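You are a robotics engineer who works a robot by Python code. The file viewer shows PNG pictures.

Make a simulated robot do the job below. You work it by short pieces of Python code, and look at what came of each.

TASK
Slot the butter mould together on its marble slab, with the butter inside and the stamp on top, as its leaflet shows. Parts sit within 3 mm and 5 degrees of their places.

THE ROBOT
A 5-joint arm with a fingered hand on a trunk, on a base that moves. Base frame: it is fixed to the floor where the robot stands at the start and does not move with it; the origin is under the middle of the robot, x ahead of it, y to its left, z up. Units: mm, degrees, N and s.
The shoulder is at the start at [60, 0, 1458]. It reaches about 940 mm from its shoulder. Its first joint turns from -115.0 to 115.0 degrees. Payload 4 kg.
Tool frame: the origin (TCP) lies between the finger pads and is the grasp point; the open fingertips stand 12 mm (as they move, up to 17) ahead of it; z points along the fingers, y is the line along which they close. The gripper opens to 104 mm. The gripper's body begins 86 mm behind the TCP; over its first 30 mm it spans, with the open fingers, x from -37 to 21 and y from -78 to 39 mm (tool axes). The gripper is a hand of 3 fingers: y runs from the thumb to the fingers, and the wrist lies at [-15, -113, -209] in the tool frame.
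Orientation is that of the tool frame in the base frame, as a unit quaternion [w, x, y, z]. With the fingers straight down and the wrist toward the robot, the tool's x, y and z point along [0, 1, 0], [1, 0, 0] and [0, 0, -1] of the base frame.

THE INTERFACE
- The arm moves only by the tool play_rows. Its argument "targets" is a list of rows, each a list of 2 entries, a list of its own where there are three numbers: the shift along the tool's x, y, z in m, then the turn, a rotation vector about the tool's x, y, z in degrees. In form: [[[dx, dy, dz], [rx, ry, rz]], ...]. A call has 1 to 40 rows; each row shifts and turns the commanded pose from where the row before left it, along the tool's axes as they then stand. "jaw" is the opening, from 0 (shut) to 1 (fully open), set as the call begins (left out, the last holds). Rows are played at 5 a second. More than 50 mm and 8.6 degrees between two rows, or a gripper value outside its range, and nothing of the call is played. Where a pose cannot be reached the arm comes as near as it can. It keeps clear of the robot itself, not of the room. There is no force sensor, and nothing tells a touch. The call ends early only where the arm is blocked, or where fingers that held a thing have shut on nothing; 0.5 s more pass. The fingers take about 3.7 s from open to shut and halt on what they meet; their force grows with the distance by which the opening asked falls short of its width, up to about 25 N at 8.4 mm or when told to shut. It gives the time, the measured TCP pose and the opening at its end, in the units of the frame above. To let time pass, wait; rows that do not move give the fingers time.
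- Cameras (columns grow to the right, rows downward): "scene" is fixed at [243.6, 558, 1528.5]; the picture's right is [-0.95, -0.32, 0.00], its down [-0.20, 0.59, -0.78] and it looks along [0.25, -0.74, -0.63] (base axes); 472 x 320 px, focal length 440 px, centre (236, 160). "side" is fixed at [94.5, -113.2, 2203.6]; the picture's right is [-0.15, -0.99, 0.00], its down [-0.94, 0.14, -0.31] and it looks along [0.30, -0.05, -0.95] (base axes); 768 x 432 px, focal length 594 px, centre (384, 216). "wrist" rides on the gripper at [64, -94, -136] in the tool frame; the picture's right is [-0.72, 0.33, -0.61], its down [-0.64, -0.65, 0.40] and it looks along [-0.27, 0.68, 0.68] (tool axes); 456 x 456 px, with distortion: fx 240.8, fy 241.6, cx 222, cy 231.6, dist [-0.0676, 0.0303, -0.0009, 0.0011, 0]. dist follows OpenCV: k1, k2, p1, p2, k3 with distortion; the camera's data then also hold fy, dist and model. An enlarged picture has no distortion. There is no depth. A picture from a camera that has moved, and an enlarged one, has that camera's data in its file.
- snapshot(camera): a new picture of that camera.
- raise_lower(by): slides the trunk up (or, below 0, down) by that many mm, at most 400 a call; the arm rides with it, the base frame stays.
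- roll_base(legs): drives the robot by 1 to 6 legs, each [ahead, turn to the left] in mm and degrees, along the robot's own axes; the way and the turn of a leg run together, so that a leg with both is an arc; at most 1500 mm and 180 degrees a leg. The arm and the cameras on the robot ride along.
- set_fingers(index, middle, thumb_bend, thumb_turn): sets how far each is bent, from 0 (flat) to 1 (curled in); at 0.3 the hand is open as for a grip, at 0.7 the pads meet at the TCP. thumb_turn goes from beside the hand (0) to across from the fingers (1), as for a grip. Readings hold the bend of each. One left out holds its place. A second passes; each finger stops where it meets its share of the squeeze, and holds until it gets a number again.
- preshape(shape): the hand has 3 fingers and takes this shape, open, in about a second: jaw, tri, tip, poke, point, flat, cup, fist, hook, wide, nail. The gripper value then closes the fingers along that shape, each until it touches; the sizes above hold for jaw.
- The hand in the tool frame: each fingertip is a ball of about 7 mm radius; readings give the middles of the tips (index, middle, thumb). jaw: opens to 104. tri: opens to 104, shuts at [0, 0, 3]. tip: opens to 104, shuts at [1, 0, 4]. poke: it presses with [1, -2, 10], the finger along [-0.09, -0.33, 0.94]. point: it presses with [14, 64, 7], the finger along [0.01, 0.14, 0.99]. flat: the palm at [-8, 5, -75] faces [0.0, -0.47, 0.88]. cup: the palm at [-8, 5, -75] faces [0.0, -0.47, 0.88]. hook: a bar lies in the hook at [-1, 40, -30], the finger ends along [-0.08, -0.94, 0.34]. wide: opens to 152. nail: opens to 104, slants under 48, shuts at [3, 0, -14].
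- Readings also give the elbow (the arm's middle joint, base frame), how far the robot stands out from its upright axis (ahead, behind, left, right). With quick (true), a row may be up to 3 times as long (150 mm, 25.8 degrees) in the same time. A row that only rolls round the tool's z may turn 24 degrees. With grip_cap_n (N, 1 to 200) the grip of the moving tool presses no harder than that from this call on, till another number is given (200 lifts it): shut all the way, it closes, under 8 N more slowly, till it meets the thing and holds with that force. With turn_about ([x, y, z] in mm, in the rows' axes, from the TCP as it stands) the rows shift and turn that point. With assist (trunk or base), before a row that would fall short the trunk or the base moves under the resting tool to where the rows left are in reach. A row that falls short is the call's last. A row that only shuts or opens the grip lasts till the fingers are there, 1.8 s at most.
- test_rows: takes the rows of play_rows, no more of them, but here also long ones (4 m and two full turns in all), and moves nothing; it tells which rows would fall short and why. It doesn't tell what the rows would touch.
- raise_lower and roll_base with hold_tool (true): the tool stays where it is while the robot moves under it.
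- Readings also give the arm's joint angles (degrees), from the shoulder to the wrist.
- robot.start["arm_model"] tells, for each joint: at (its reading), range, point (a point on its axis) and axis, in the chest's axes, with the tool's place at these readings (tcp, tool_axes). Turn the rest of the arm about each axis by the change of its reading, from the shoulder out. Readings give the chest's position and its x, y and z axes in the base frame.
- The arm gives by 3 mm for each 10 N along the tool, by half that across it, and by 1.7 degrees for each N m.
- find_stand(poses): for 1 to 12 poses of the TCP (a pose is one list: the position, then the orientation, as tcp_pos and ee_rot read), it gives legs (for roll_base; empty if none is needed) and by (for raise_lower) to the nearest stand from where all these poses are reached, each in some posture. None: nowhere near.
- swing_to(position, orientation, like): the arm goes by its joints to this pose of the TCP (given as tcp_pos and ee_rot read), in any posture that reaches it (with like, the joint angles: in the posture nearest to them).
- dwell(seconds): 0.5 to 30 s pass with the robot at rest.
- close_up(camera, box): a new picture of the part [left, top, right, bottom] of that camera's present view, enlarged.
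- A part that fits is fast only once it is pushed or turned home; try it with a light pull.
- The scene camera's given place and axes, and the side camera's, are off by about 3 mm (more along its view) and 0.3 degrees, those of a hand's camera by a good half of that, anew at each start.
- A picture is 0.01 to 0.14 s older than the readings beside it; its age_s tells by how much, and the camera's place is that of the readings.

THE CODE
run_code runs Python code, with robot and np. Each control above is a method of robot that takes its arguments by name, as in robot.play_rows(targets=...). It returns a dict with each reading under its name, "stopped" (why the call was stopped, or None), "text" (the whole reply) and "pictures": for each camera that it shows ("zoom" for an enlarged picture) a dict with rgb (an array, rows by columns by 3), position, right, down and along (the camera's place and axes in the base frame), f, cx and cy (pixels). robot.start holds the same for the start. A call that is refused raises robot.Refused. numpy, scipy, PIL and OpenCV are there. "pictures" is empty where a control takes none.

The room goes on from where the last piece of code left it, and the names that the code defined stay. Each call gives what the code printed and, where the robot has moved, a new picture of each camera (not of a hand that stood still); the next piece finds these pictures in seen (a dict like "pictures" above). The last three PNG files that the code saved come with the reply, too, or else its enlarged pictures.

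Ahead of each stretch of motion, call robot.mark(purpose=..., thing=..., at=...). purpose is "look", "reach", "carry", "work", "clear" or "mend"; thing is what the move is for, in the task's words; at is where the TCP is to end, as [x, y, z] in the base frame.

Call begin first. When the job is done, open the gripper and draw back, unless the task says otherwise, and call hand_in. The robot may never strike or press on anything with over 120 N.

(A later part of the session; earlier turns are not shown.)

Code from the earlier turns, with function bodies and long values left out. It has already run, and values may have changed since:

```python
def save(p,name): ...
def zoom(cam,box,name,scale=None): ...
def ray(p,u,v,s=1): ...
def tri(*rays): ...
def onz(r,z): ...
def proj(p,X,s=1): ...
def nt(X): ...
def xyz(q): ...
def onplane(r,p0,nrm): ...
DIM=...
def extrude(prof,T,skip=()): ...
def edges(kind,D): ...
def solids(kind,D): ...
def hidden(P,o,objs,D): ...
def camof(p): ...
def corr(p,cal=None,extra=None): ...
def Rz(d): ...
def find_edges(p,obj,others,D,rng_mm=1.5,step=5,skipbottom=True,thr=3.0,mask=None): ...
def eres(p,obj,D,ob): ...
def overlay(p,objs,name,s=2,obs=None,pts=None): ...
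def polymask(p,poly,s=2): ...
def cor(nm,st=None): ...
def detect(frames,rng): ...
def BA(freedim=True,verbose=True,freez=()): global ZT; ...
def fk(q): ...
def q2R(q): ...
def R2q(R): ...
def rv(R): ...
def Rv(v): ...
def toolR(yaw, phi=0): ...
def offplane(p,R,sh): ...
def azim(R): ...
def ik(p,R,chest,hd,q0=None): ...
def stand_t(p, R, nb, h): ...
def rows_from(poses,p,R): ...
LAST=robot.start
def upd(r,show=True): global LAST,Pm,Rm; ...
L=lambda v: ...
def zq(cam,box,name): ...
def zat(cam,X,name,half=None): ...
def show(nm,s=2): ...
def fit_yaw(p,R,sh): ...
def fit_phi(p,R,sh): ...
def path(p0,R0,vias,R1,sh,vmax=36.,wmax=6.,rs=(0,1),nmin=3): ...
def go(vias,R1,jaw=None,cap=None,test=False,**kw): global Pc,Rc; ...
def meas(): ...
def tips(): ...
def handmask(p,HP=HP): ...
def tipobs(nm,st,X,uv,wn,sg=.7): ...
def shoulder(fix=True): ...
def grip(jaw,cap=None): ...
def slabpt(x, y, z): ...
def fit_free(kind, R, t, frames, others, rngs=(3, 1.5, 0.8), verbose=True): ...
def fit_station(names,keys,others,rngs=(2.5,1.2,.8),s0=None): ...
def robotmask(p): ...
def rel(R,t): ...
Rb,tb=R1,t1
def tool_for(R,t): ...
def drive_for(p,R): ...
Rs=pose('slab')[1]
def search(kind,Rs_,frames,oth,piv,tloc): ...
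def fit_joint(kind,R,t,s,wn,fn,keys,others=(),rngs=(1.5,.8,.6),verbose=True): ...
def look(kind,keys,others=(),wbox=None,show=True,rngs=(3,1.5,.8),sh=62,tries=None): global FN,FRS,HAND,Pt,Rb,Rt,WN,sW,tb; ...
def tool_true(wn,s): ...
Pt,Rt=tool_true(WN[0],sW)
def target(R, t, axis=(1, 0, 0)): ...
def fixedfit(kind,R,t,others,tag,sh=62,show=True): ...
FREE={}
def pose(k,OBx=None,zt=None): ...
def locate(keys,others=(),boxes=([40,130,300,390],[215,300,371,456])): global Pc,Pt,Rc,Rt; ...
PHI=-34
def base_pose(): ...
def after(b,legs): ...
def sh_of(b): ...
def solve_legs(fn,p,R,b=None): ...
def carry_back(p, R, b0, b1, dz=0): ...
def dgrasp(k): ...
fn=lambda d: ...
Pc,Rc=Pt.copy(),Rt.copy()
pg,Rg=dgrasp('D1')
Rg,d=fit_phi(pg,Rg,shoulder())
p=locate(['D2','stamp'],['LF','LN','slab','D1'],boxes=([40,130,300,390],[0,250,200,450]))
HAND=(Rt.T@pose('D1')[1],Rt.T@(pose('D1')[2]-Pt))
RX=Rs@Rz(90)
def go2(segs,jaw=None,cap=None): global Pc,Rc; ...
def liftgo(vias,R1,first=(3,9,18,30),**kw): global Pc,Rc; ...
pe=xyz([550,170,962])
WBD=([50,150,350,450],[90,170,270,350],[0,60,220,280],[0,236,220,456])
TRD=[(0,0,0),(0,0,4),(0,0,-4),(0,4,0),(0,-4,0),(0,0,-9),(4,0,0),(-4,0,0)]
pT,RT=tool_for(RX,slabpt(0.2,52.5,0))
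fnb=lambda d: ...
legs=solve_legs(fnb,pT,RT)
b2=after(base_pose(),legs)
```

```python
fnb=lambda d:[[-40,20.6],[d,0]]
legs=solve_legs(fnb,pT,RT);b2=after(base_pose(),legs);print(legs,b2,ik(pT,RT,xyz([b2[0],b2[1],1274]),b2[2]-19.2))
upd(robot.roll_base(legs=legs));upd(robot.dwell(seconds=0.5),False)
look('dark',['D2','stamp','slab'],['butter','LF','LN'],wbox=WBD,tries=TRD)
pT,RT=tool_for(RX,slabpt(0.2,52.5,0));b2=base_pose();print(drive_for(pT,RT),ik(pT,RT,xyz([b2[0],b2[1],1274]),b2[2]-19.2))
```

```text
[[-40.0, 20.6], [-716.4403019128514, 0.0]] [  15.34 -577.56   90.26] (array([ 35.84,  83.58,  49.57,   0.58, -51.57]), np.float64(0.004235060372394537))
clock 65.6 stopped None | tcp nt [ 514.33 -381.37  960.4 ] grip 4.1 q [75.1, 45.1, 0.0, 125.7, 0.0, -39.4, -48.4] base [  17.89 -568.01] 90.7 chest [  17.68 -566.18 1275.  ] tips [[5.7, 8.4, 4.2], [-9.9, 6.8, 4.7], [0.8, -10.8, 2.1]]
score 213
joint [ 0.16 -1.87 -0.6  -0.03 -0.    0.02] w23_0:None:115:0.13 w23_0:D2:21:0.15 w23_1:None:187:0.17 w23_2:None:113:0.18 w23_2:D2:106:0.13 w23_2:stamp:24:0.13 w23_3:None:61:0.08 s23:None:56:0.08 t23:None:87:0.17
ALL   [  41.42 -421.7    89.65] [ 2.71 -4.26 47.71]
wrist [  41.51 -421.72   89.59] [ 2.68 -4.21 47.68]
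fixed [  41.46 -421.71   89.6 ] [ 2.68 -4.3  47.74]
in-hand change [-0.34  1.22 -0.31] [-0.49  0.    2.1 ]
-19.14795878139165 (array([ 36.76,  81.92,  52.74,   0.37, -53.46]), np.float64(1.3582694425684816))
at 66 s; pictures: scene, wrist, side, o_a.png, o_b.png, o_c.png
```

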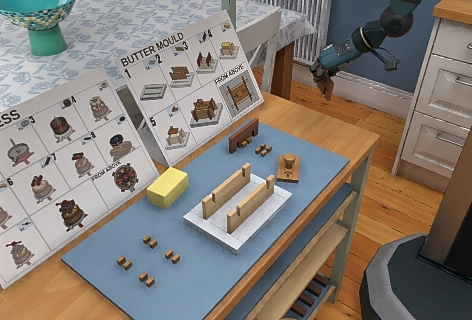

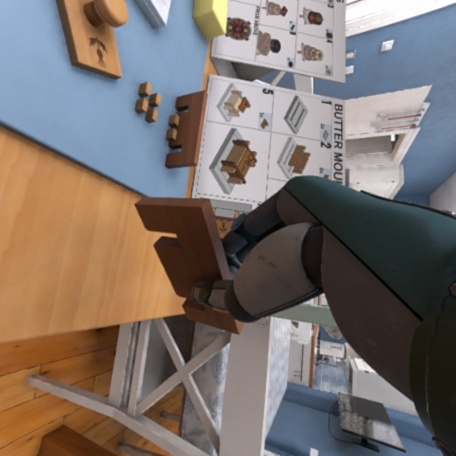

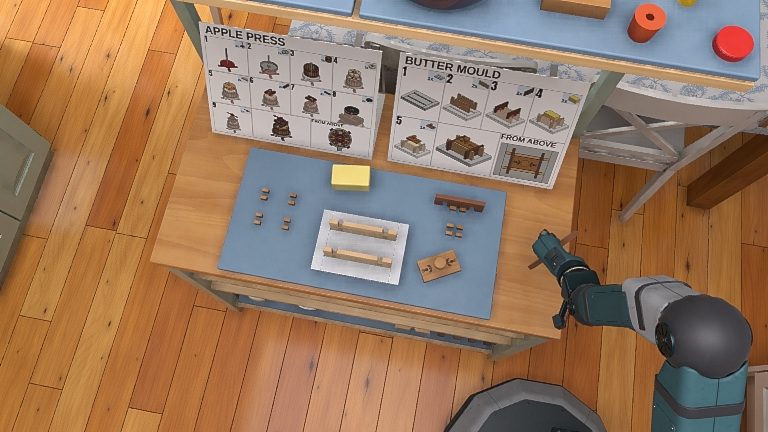

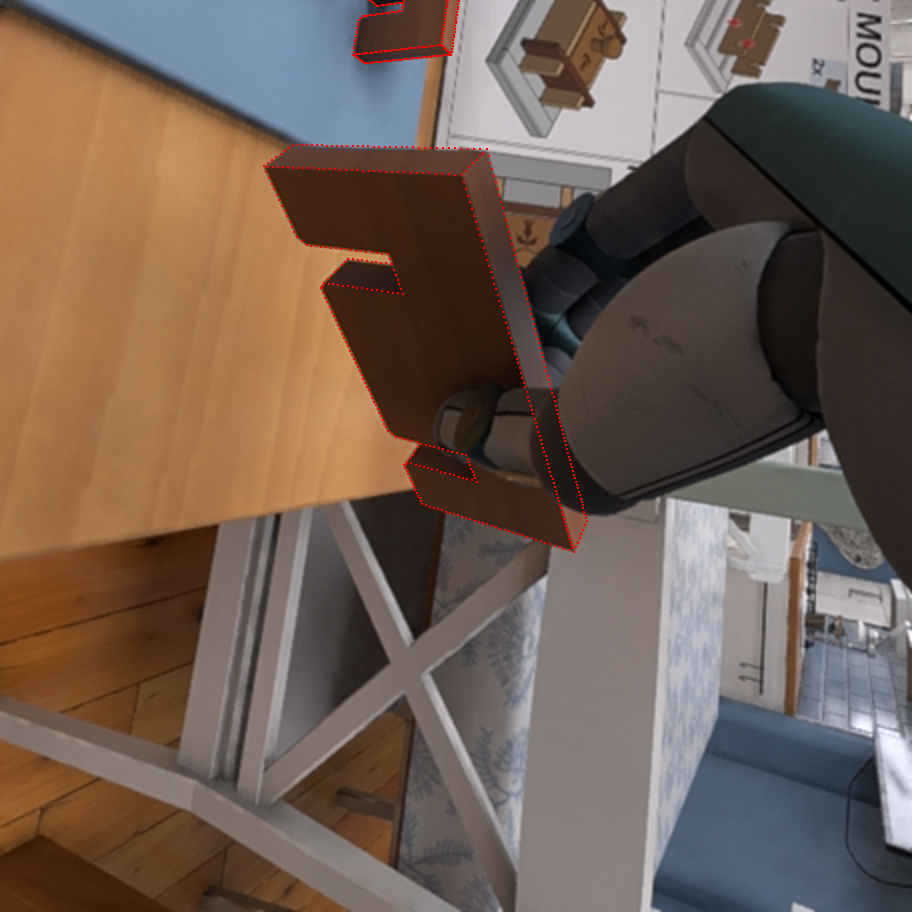

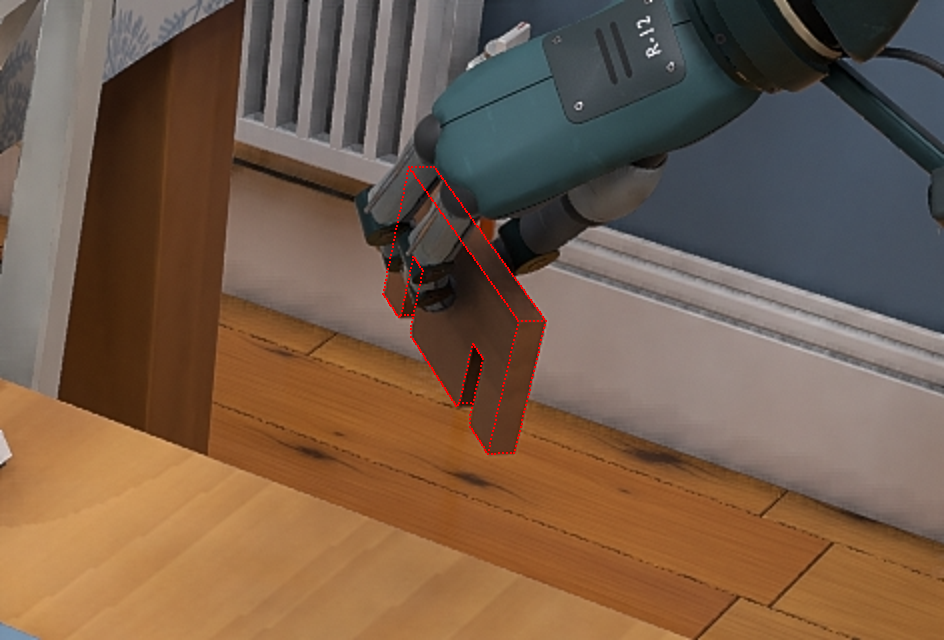

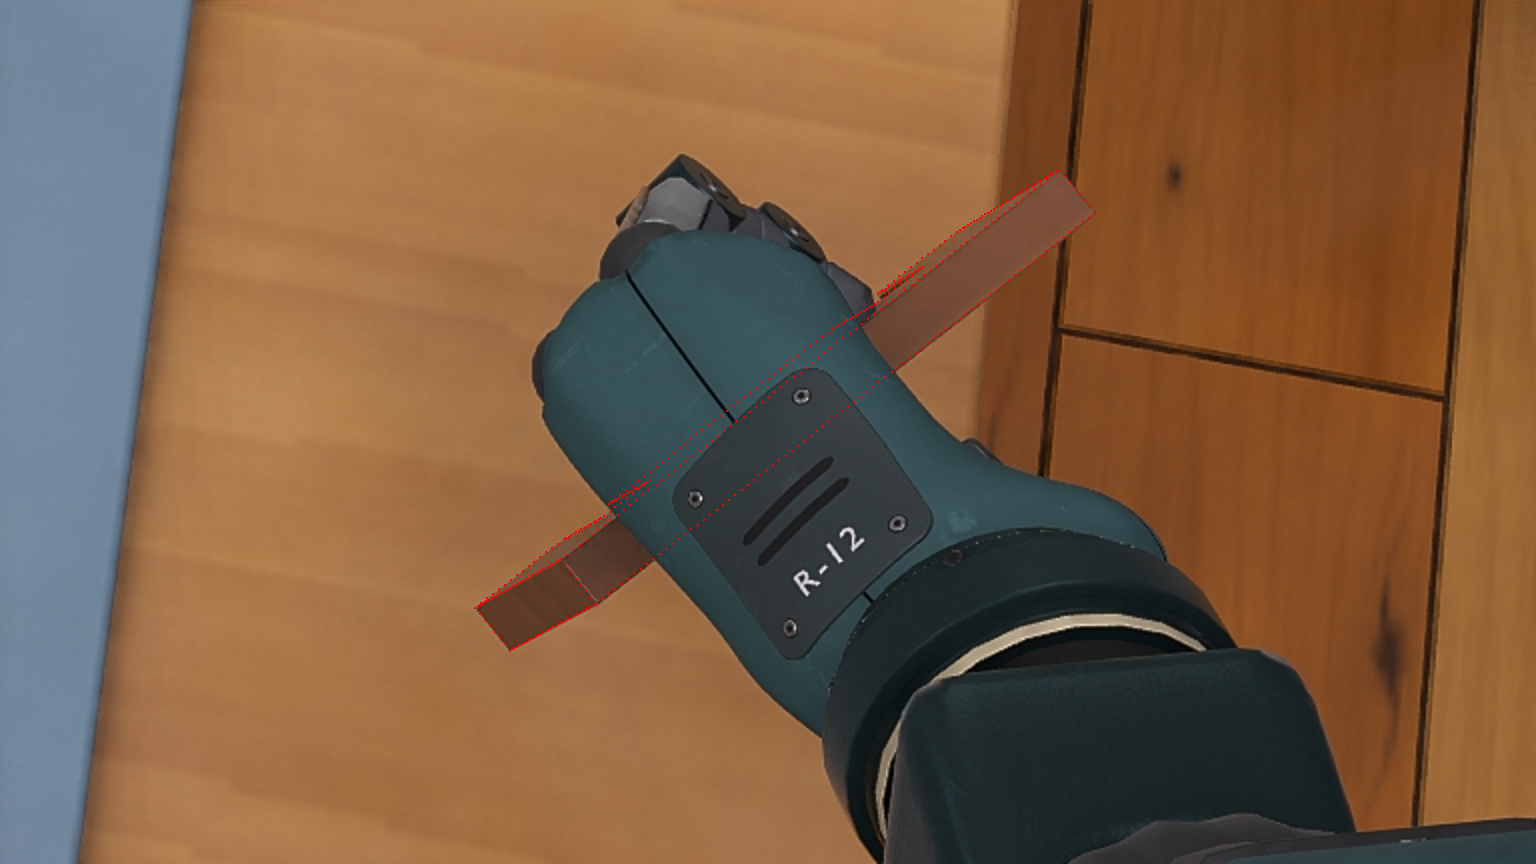

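```python
YAW0=90
def slotpt(sg,z):
    c=[R@np.array([0,sg*DIM['ls'],40])+t for _,R,t in(pose('LF'),pose('LN'))]
    v=Rs.T@(c[0]-c[1]);m=(c[0]+c[1])/2;m[2]=slabpt(0,0,z)[2]
    return Rs@Rz(90+np.degrees(np.arctan2(v[1],v[0]))),m
RX,m=slotpt(1,58);print(rel(RX,m)[0],rv(rel(RX,m)[1]))
Pc,Rc=Pt.copy(),Rt.copy()
pT,RT=target(RX,m)
go([xyz([520,-130,968]),pT+[0,0,36],pT],RT,vmax=32,wmax=4)
KD=(['slab','LF','LN'],['butter','stamp','D2'])
look('dark',*KD,wbox=WBD,tries=TRD)
```

```text
[ 0.21 52.47 58.  ] [ 0.    0.   90.24]
left-over turn -1.31
clock 69.9 stopped None | tcp nt [479.52  98.69 929.1 ] grip 4.1 q [36.8, 73.0, 0.0, 61.2, 0.0, 0.2, -54.2] base [  17.92 -567.79] 90.7 chest [  17.72 -566.59 1275.  ] tips [[5.7, 8.4, 4.2], [-9.9, 6.8, 4.7], [0.8, -10.8, 2.1]]
{"joints allow a turn about the tool's z of": [0.0, 0.0]}
17 rows; measured-commanded [ 0.99 -1.23 -1.14] [0.06 0.03 0.01]
score 229
joint [ 0.23 -0.47  1.72  0.05 -0.09  0.07] w24_0:None:113:0.19 w24_0:slab:47:0.11 w24_0:LF:94:0.20 w24_0:LN:60:0.10 w24_1:None:187:0.28 w24_1:slab:24:0.19 w24_1:LF:66:0.27 w24_1:LN:58:0.10 w24_2:None:112:0.34 w24_2:slab:41:0.17 w24_2:LF:6:0.32 w24_2:LN:52:0.11 w24_3:None:60:0.12 w24_3:slab:32:0.20 w24_3:LF:150:0.25 w24_3:LN:54:0.10 s24:None:104:0.13 t24:None:34:0.31
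ALL   [ 1.99 52.09 57.61] [-0.39 -1.61 -0.04]
wrist [ 2.13 52.21 57.43] [-0.44 -1.62 -0.09]
fixed [ 2.1  52.05 57.63] [-0.41 -1.76  0.02]
in-hand change [-0.39 -0.17  0.23] [ 0.35 -0.46 -0.2 ]
at 70 s; pictures: scene, wrist, side, o_a.png, o_b.png, o_c.png
```

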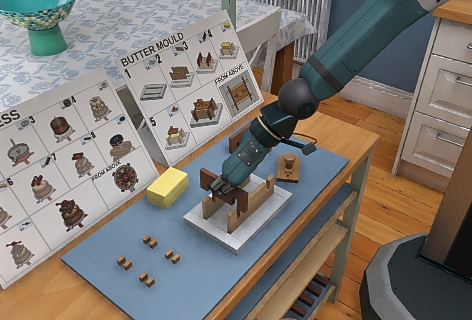

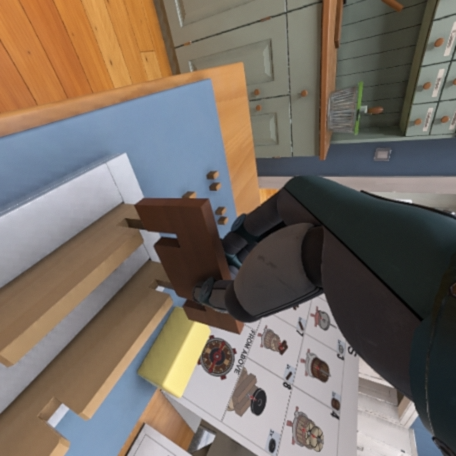

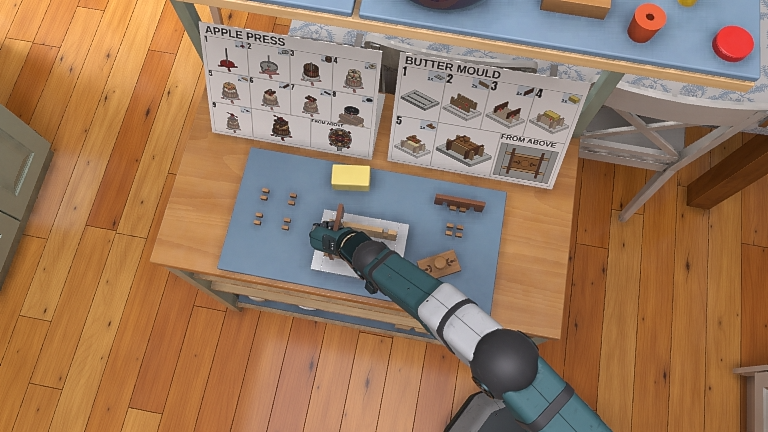

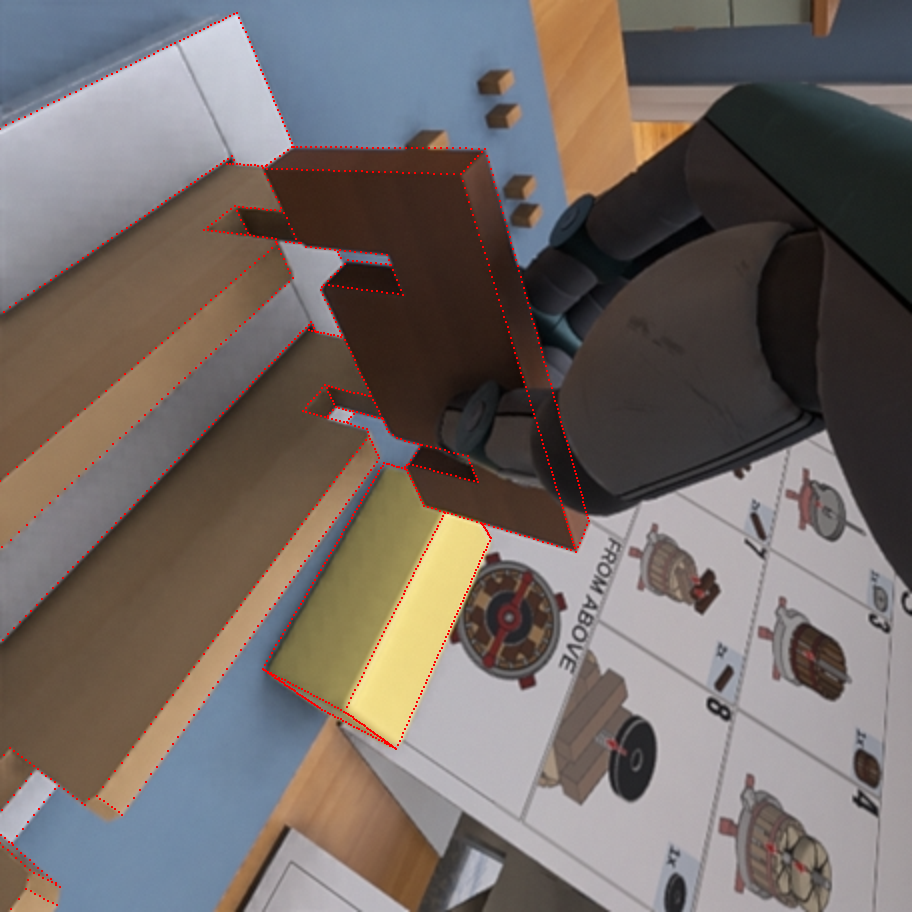

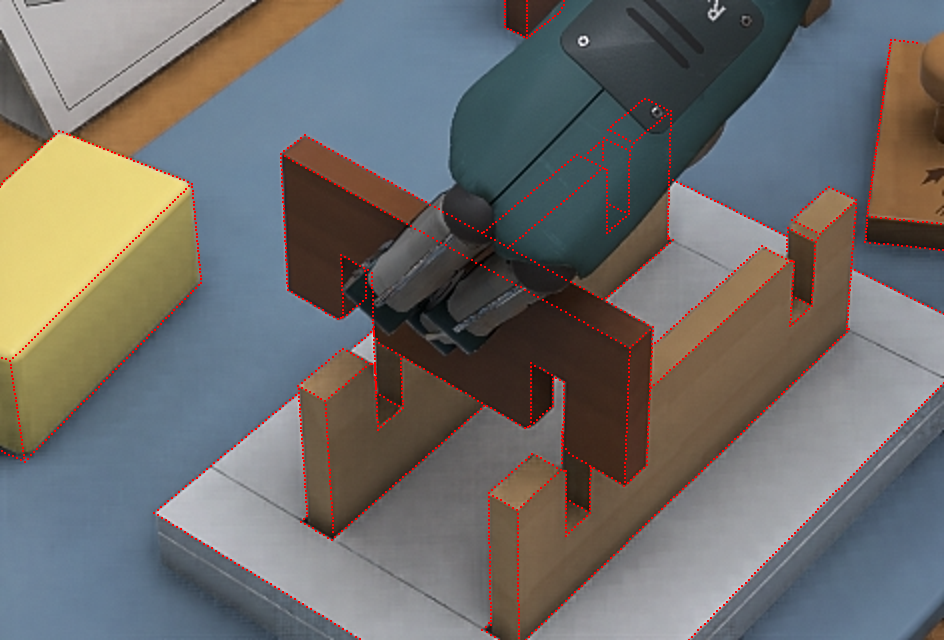

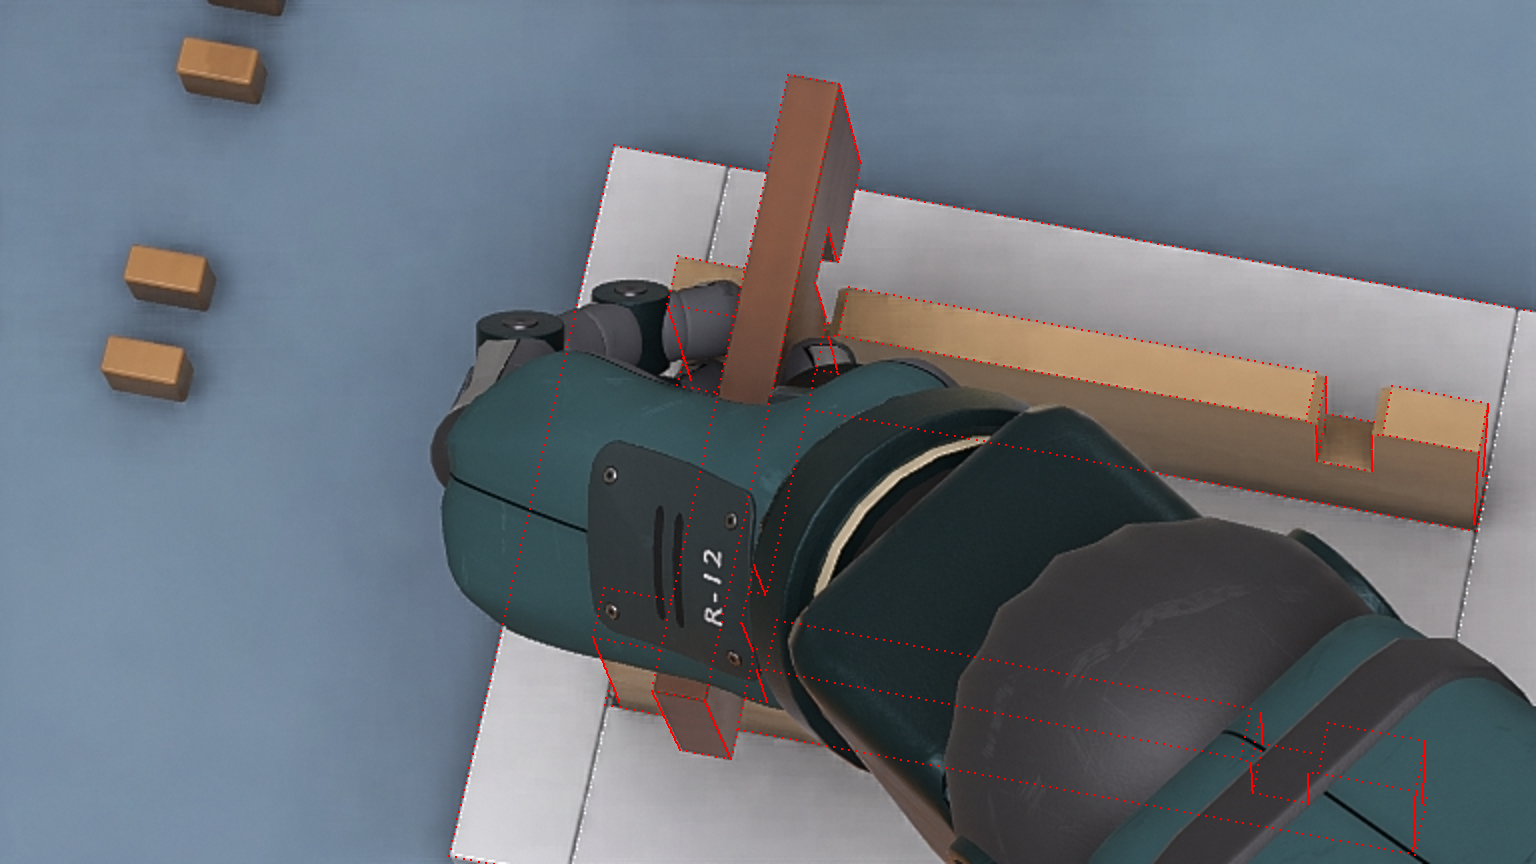

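```python
Pc,Rc=Pt.copy(),Rt.copy()
RX,m=slotpt(1,30);pT,RT=target(RX,m+Rs@[.3,0,0])
go([pT+[0,0,26],pT+[0,0,21],pT],RT,vmax=6,rs=(0,.3))
look('dark',*KD,wbox=WBD,tries=TRD[:1],show=False)
overlay(FRS[-2][0],[pose(k) for k in KD[0]]+[('dark',Rb,tb)],'o_b')
```

```text
left-over turn -2.09
clock 71.8 stopped None | tcp nt [475.92 100.5  902.3 ] grip 4.1 q [36.6, 76.9, 0.0, 58.7, 0.0, -1.7, -54.5] base [  17.92 -567.79] 90.7 chest [  17.66 -566.72 1275.  ] tips [[5.7, 8.4, 4.2], [-9.9, 6.8, 4.7], [0.8, -10.8, 2.1]]
{"joints allow a turn about the tool's z of": [0.0, 0.0]}
7 rows; measured-commanded [-2.26  0.7   0.08] [-0.08 -0.    0.3 ]
score 168
joint [ 0.81 -1.3   0.99 -0.05  0.32 -0.01] w25_0:None:92:0.20 w25_0:slab:50:0.30 w25_0:LF:74:0.47 w25_0:LN:58:0.21 w25_1:None:149:0.36 w25_1:slab:28:0.50 w25_1:LF:25:0.53 w25_1:LN:53:0.22 w25_2:None:91:0.35 w25_2:slab:34:0.26 w25_2:LN:29:0.46 w25_3:None:33:0.17 w25_3:slab:34:1.19 w25_3:LF:84:0.55 w25_3:LN:80:0.18 s25:None:76:0.17 t25:None:44:0.35
ALL   [-0.48 53.44 30.65] [-0.34 -2.41  0.69]
wrist [-0.84 53.16 31.08] [-0.05 -2.37  0.84]
fixed [-0.59 53.56 30.64] [-0.26 -2.34  0.73]
in-hand change [-0.16  0.09  0.54] [ 0.2  -0.01 -0.41]
at 72 s; pictures: scene, wrist, side, o_b.png
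```

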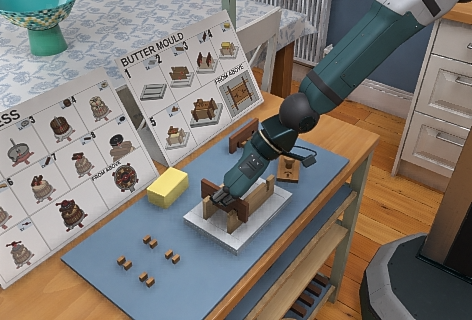

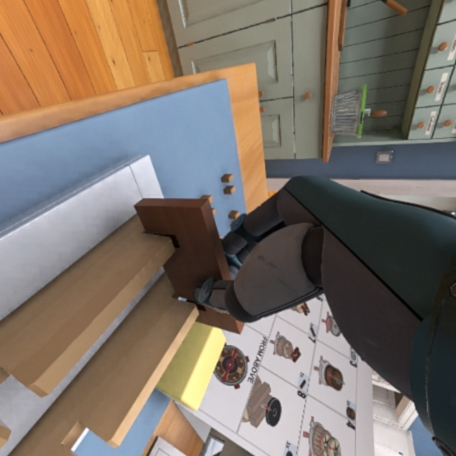

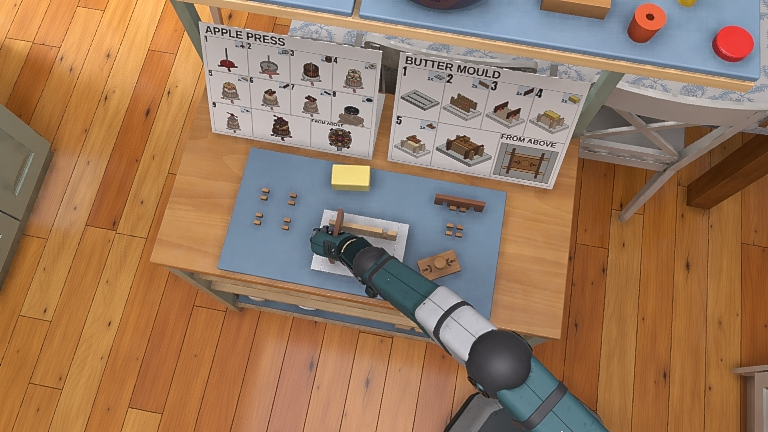

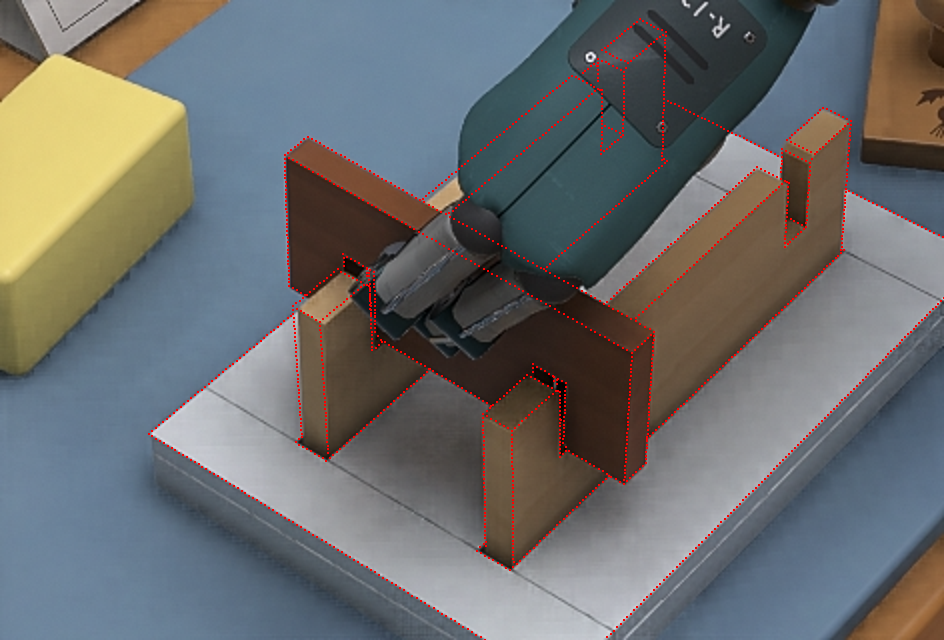

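```python
def refit(k,extra=()):
    kind,R,t=pose(k);oth=[pose(j) for j in ['slab']+list(FREE) if j!=k]+list(extra)
    R,t=fit_free(kind,R,t,FRS[-2:],oth,(2,1,.7),False);FREE[k]=(kind,R,t);a,b=rel(R,t);print(k,a,rv(b))
NOM={k:FREE[k] for k in FREE}
RX,m=slotpt(1,27.5)
for k in('LF','LN'):refit(k,[('dark',Rb,tb)])
Pc,Rc=Pt.copy(),Rt.copy()
pT,RT=target(RX@Rz(-.1),m+Rs@[.5,.15,0])
go([pT+[0,0,1],pT+[0,0,-2],pT+[0,0,-14]],RT,vmax=2.8,rs=(0,.25))
look('dark',['slab'],['LF','LN','butter','stamp','D2'],wbox=WBD,tries=TRD[:1],show=False)
for k in('LF','LN'):refit(k,[('dark',Rb,tb)])
overlay(FRS[-2][0],[pose(k) for k in KD[0]]+[('dark',Rb,tb)],'o_b');overlay(FRS[0][0],[pose(k) for k in KD[0]]+[('dark',Rb,tb)],'o_a')
```

```text
LF [33.94 -1.08 -6.6 ] [-0.31 -1.73 -0.16]
LN [-31.54  -3.1   -9.88] [-0.15 -0.57 -0.27]
left-over turn -2.16
clock 73.7 stopped None | tcp nt [478.93  97.95 885.2 ] grip 4.1 q [36.7, 79.3, 0.0, 56.8, 0.0, -2.4, -53.9] base [  17.92 -567.79] 90.7 chest [  17.72 -566.59 1275.  ] tips [[5.7, 8.4, 4.2], [-9.9, 6.8, 4.7], [0.8, -10.8, 2.1]]
{"joints allow a turn about the tool's z of": [0.0, 0.0]}
8 rows; measured-commanded [ 1.01 -1.6  -0.88] [-0.19  0.2  -0.01]
score 153
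joint [ 0.75  0.44  1.7  -0.06  0.17  0.01] w26_0:None:75:0.16 w26_0:slab:31:0.08 w26_1:None:112:0.32 w26_1:slab:15:0.12 w26_2:None:75:0.30 w26_2:slab:31:0.07 w26_3:None:10:0.11 w26_3:slab:15:0.07 s26:None:63:0.11 t26:None:38:0.44
ALL   [ 0.47 52.65 13.47] [ 0.38 -1.67 -0.03]
wrist [ 0.55 52.72 13.37] [ 0.37 -1.67 -0.07]
fixed [ 0.41 52.53 13.71] [ 0.07 -1.66 -0.06]
in-hand change [ 0.2  -0.15 -0.7 ] [-0.22  0.36  0.3 ]
LF [33.95 -1.01 -7.09] [-0.16 -0.16 -0.1 ]
LN [-29.54  -6.11 -12.99] [-0.61 -0.51 -0.56]
at 74 s; pictures: scene, wrist, side, o_b.png, o_a.png
```

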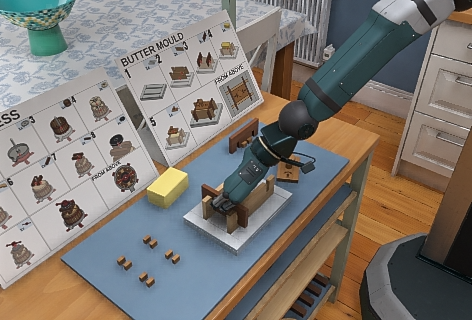

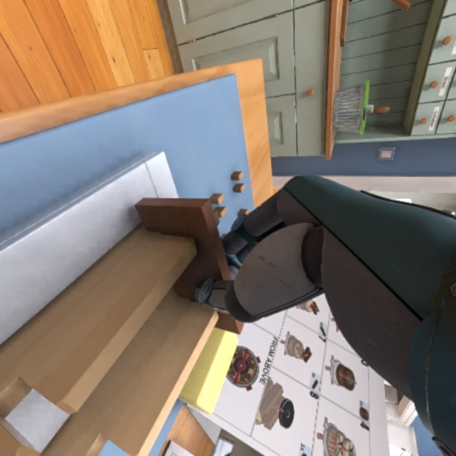

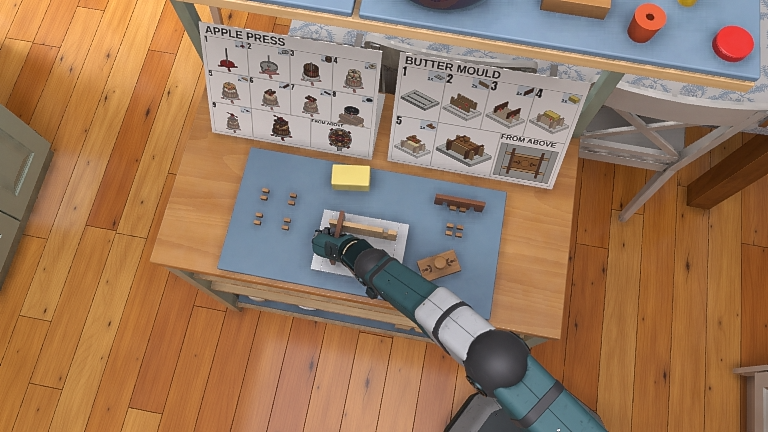

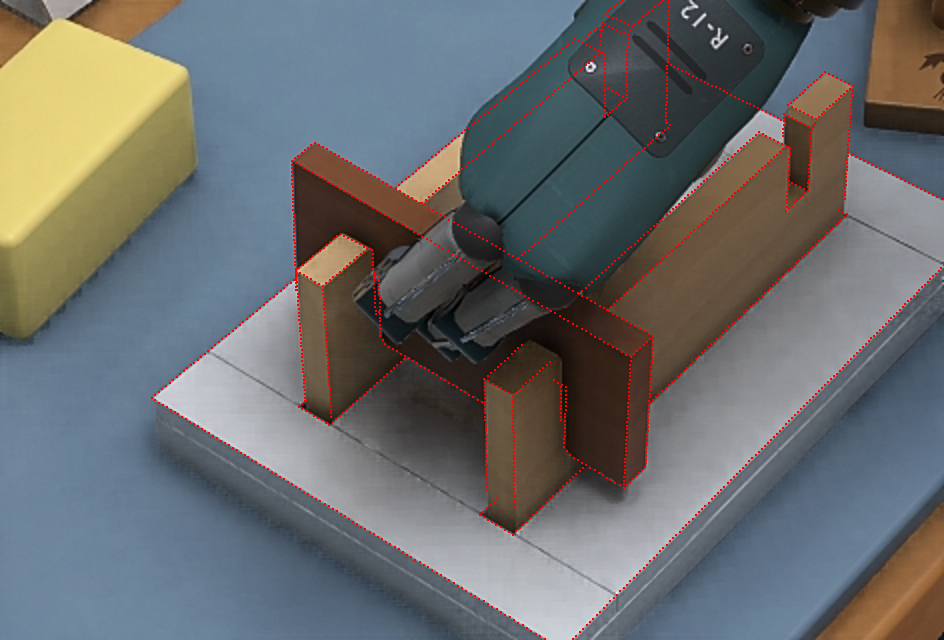

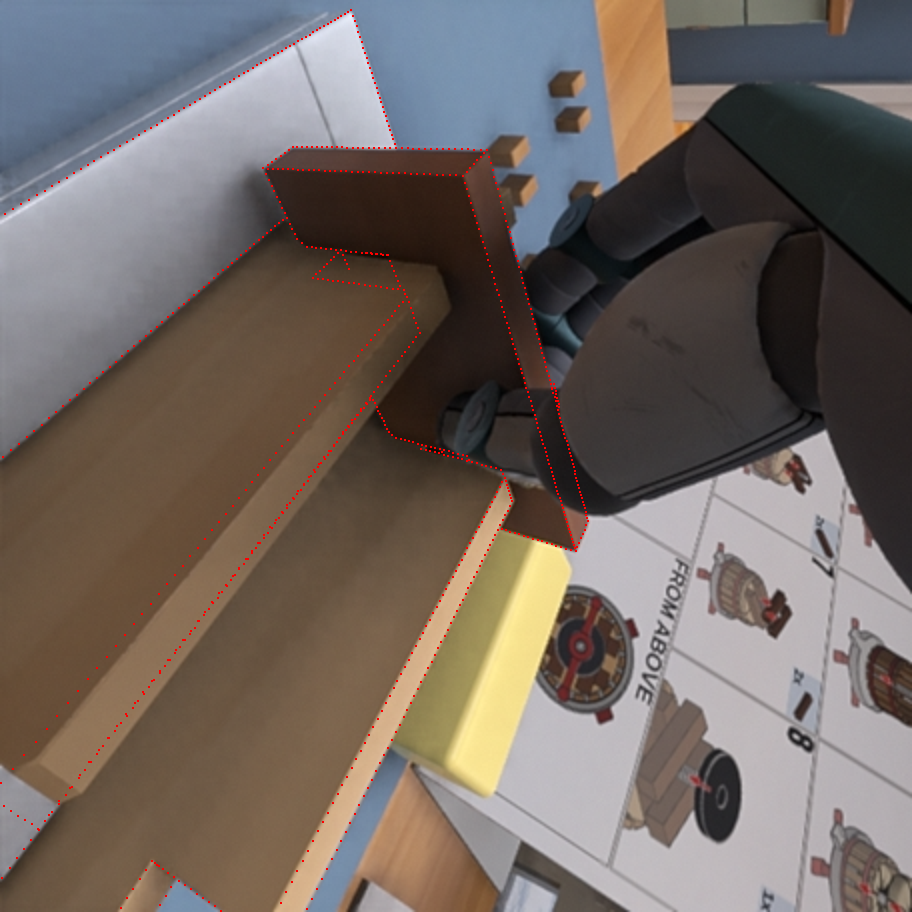

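```python
FREE['LN']=NOM['LN']
Pc,Rc=Pt.copy(),Rt.copy();pe=Pc+[0,0,-13.3]+Rs@[.5,0,0]
for y in(20,40,62,79):print(Rc.T@(slabpt(-28.7,y,52.2)-pe),Rc.T@(slabpt(29,y,52.2)-pe))
go([pe],Rc,vmax=2.8)
look('dark',*KD,wbox=WBD,tries=TRD[:1],show=False)
overlay(FRS[-2][0],[pose(k) for k in KD[0]]+[('dark',Rb,tb)],'o_b');overlay(FRS[0][0],[pose(k) for k in KD[0]]+[('dark',Rb,tb)],'o_a')
```

```text
[ 23.04 -31.79 -30.91] [-23.24 -36.68   3.2 ]
[ 20.81 -11.92 -31.09] [-25.47 -16.8    3.02]
[ 18.36   9.94 -31.29] [-27.92   5.06   2.82]
[ 16.46  26.84 -31.45] [-29.81  21.95   2.67]
clock 75.3 stopped None | tcp nt [478.84  97.29 872.5 ] grip 4.1 q [36.8, 81.3, 0.0, 54.8, 0.0, -2.5, -53.9] base [  17.92 -567.79] 90.7 chest [  17.75 -566.68 1275.  ] tips [[5.7, 8.4, 4.2], [-9.9, 6.8, 4.7], [0.8, -10.8, 2.1]]
{"joints allow a turn about the tool's z of": [0.0, 0.0]}
7 rows; measured-commanded [ 0.02 -2.42  0.21] [-0.16  0.24  0.05]
score 142
joint [ 1.1  -1.29  0.14 -0.26  0.21 -0.14] w27_0:None:67:0.24 w27_0:slab:32:0.51 w27_0:LF:45:0.37 w27_0:LN:59:0.30 w27_1:None:101:0.35 w27_1:slab:17:0.76 w27_1:LF:12:0.53 w27_1:LN:40:0.35 w27_2:None:81:0.24 w27_2:slab:28:0.51 w27_2:LN:12:0.23 w27_3:None:2:0.30 w27_3:slab:16:0.70 w27_3:LF:41:0.38 w27_3:LN:130:0.33 s27:None:68:0.17 t27:None:30:0.45
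ALL   [ 0.44 52.4   1.23] [ 0.01 -0.61 -0.09]
wrist [ 0.19 52.16  1.45] [ 0.1  -0.58 -0.05]
fixed [ 0.54 52.5   1.49] [ 0.05 -0.58 -0.02]
in-hand change [ 0.46  0.17 -0.18] [ 0.04  1.27 -0.25]
at 75 s; pictures: scene, wrist, side, o_b.png, o_a.png
```

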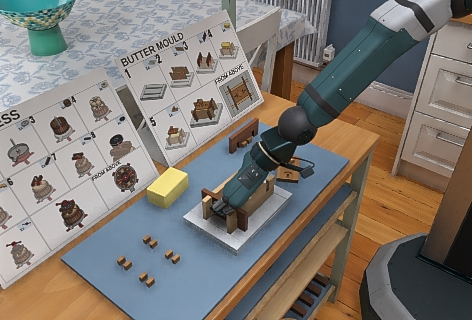

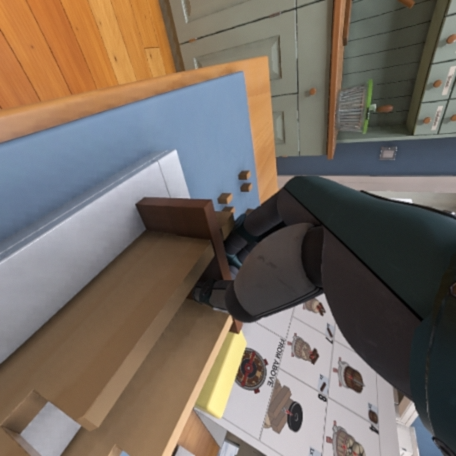

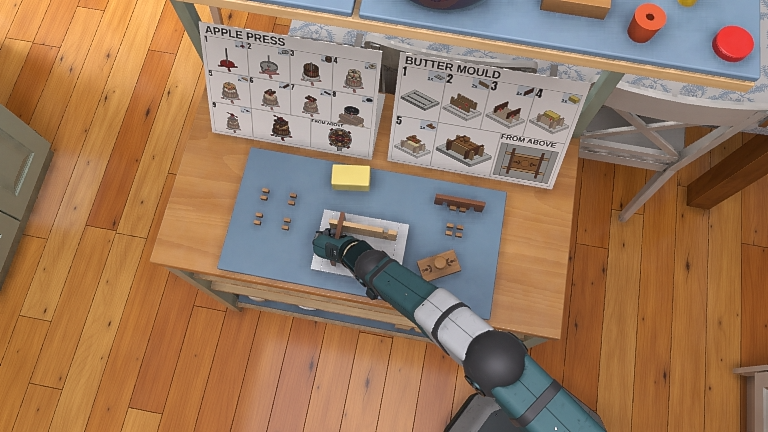

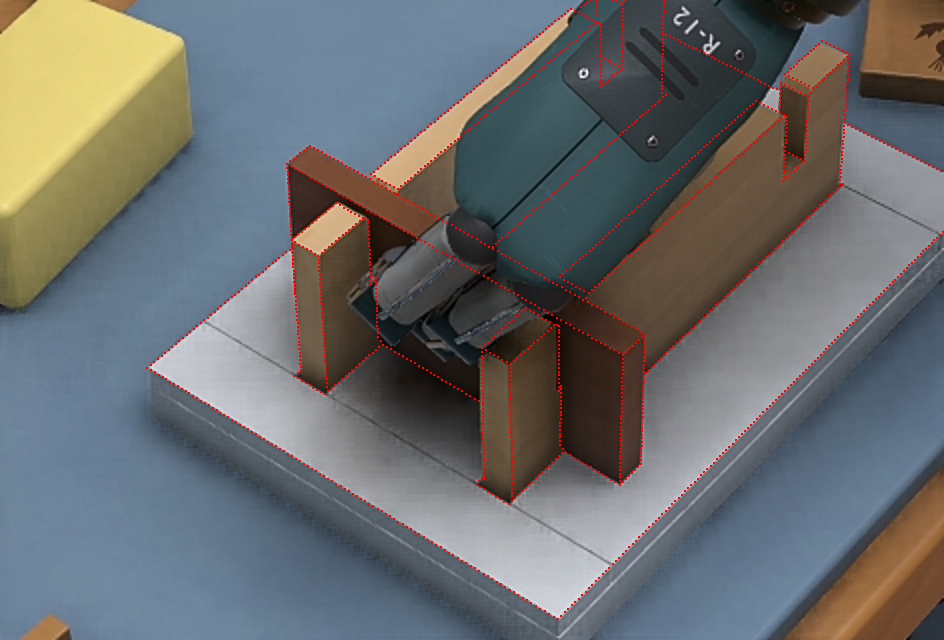

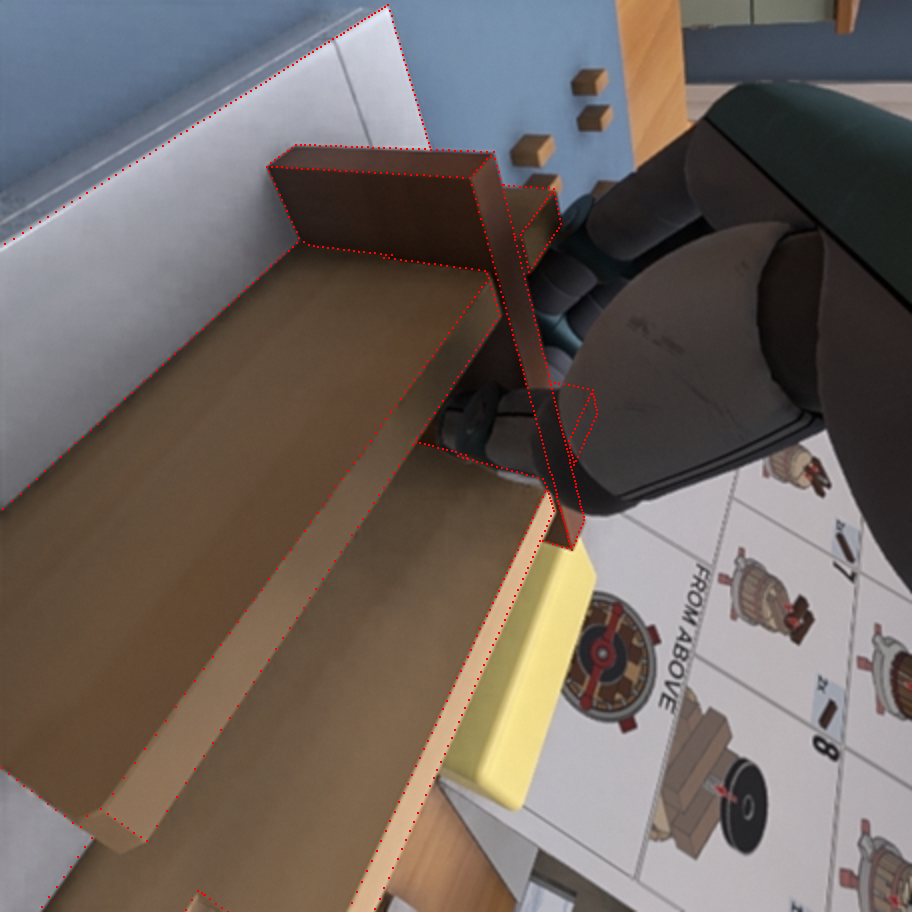

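```python
HAND_D=HAND
Pc,Rc=Pt.copy(),Rt.copy();pe=xyz([530,-400,950])
robot.mark(purpose='clear',thing='first dark end board',at=L(pe))
grip(0.26)
liftgo([Pc+[0,0,82],xyz([520,-150,955]),pe],fit_yaw(pe,toolR(50,PHI),shoulder())[0],first=(4,12,24),vmax=36,wmax=5,rs=(.1,1))
FREE['DL']=fixedfit('dark',Rb,tb,['slab','LF','LN'],'DL',show=False);print(rv(rel(*FREE['DL'][1:])[1]@Rz(-90)))
FREE['LF']=fixedfit('long',*FREE['LF'][1:],['slab','DL','LN'],'LF',show=False)
FREE['LN']=fixedfit('long',*FREE['LN'][1:],['slab','DL','LF'],'LN')
```

```text
clock 76.5 stopped None | tcp nt [478.81  97.06 872.  ] grip 27.3 q [36.8, 81.4, 0.0, 54.9, 0.0, -2.5, -54.0] base [  17.92 -567.79] 90.7 chest [  17.72 -566.59 1275.  ] tips [[5.9, 21.5, 3.6], [-11.3, 21.2, 4.3], [-0.8, -22.7, 3.3]]
{"joints allow a turn about the tool's z of": [0.0, 0.0]}
clock 81.0 stopped None | tcp nt [ 534.32 -398.65  949.8 ] grip 27.1 q [77.4, 48.0, 0.0, 122.0, 0.0, -38.3, -48.1] base [  17.92 -567.79] 90.7 chest [  17.62 -566.62 1275.  ] tips [[6.1, 21.3, 3.9], [-11.3, 21.2, 4.3], [-0.8, -22.7, 3.3]]
{"joints allow a turn about the tool's z of": [0.0, 0.0]}
20 rows; measured-commanded [ 4.32  1.35 -0.2 ] [0.11 0.24 0.18]
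fit [(88, 0.08), (70, 0.34)]
DL [ 0.05 52.25  0.95] [-0.08  0.15 89.9 ]
[-0.15  0.04 -0.1 ]
fit [(124, 0.11), (134, 0.2)]
LF [34.05 -0.96 -7.29] [ 0.02 -0.21 -0.01]
fit [(122, 0.09), (127, 0.22)]
LN [-33.08  -0.78  -7.36] [-0.02 -0.21 -0.23]
at 81 s; pictures: scene, wrist, side, o_b.png, o_c.png
```

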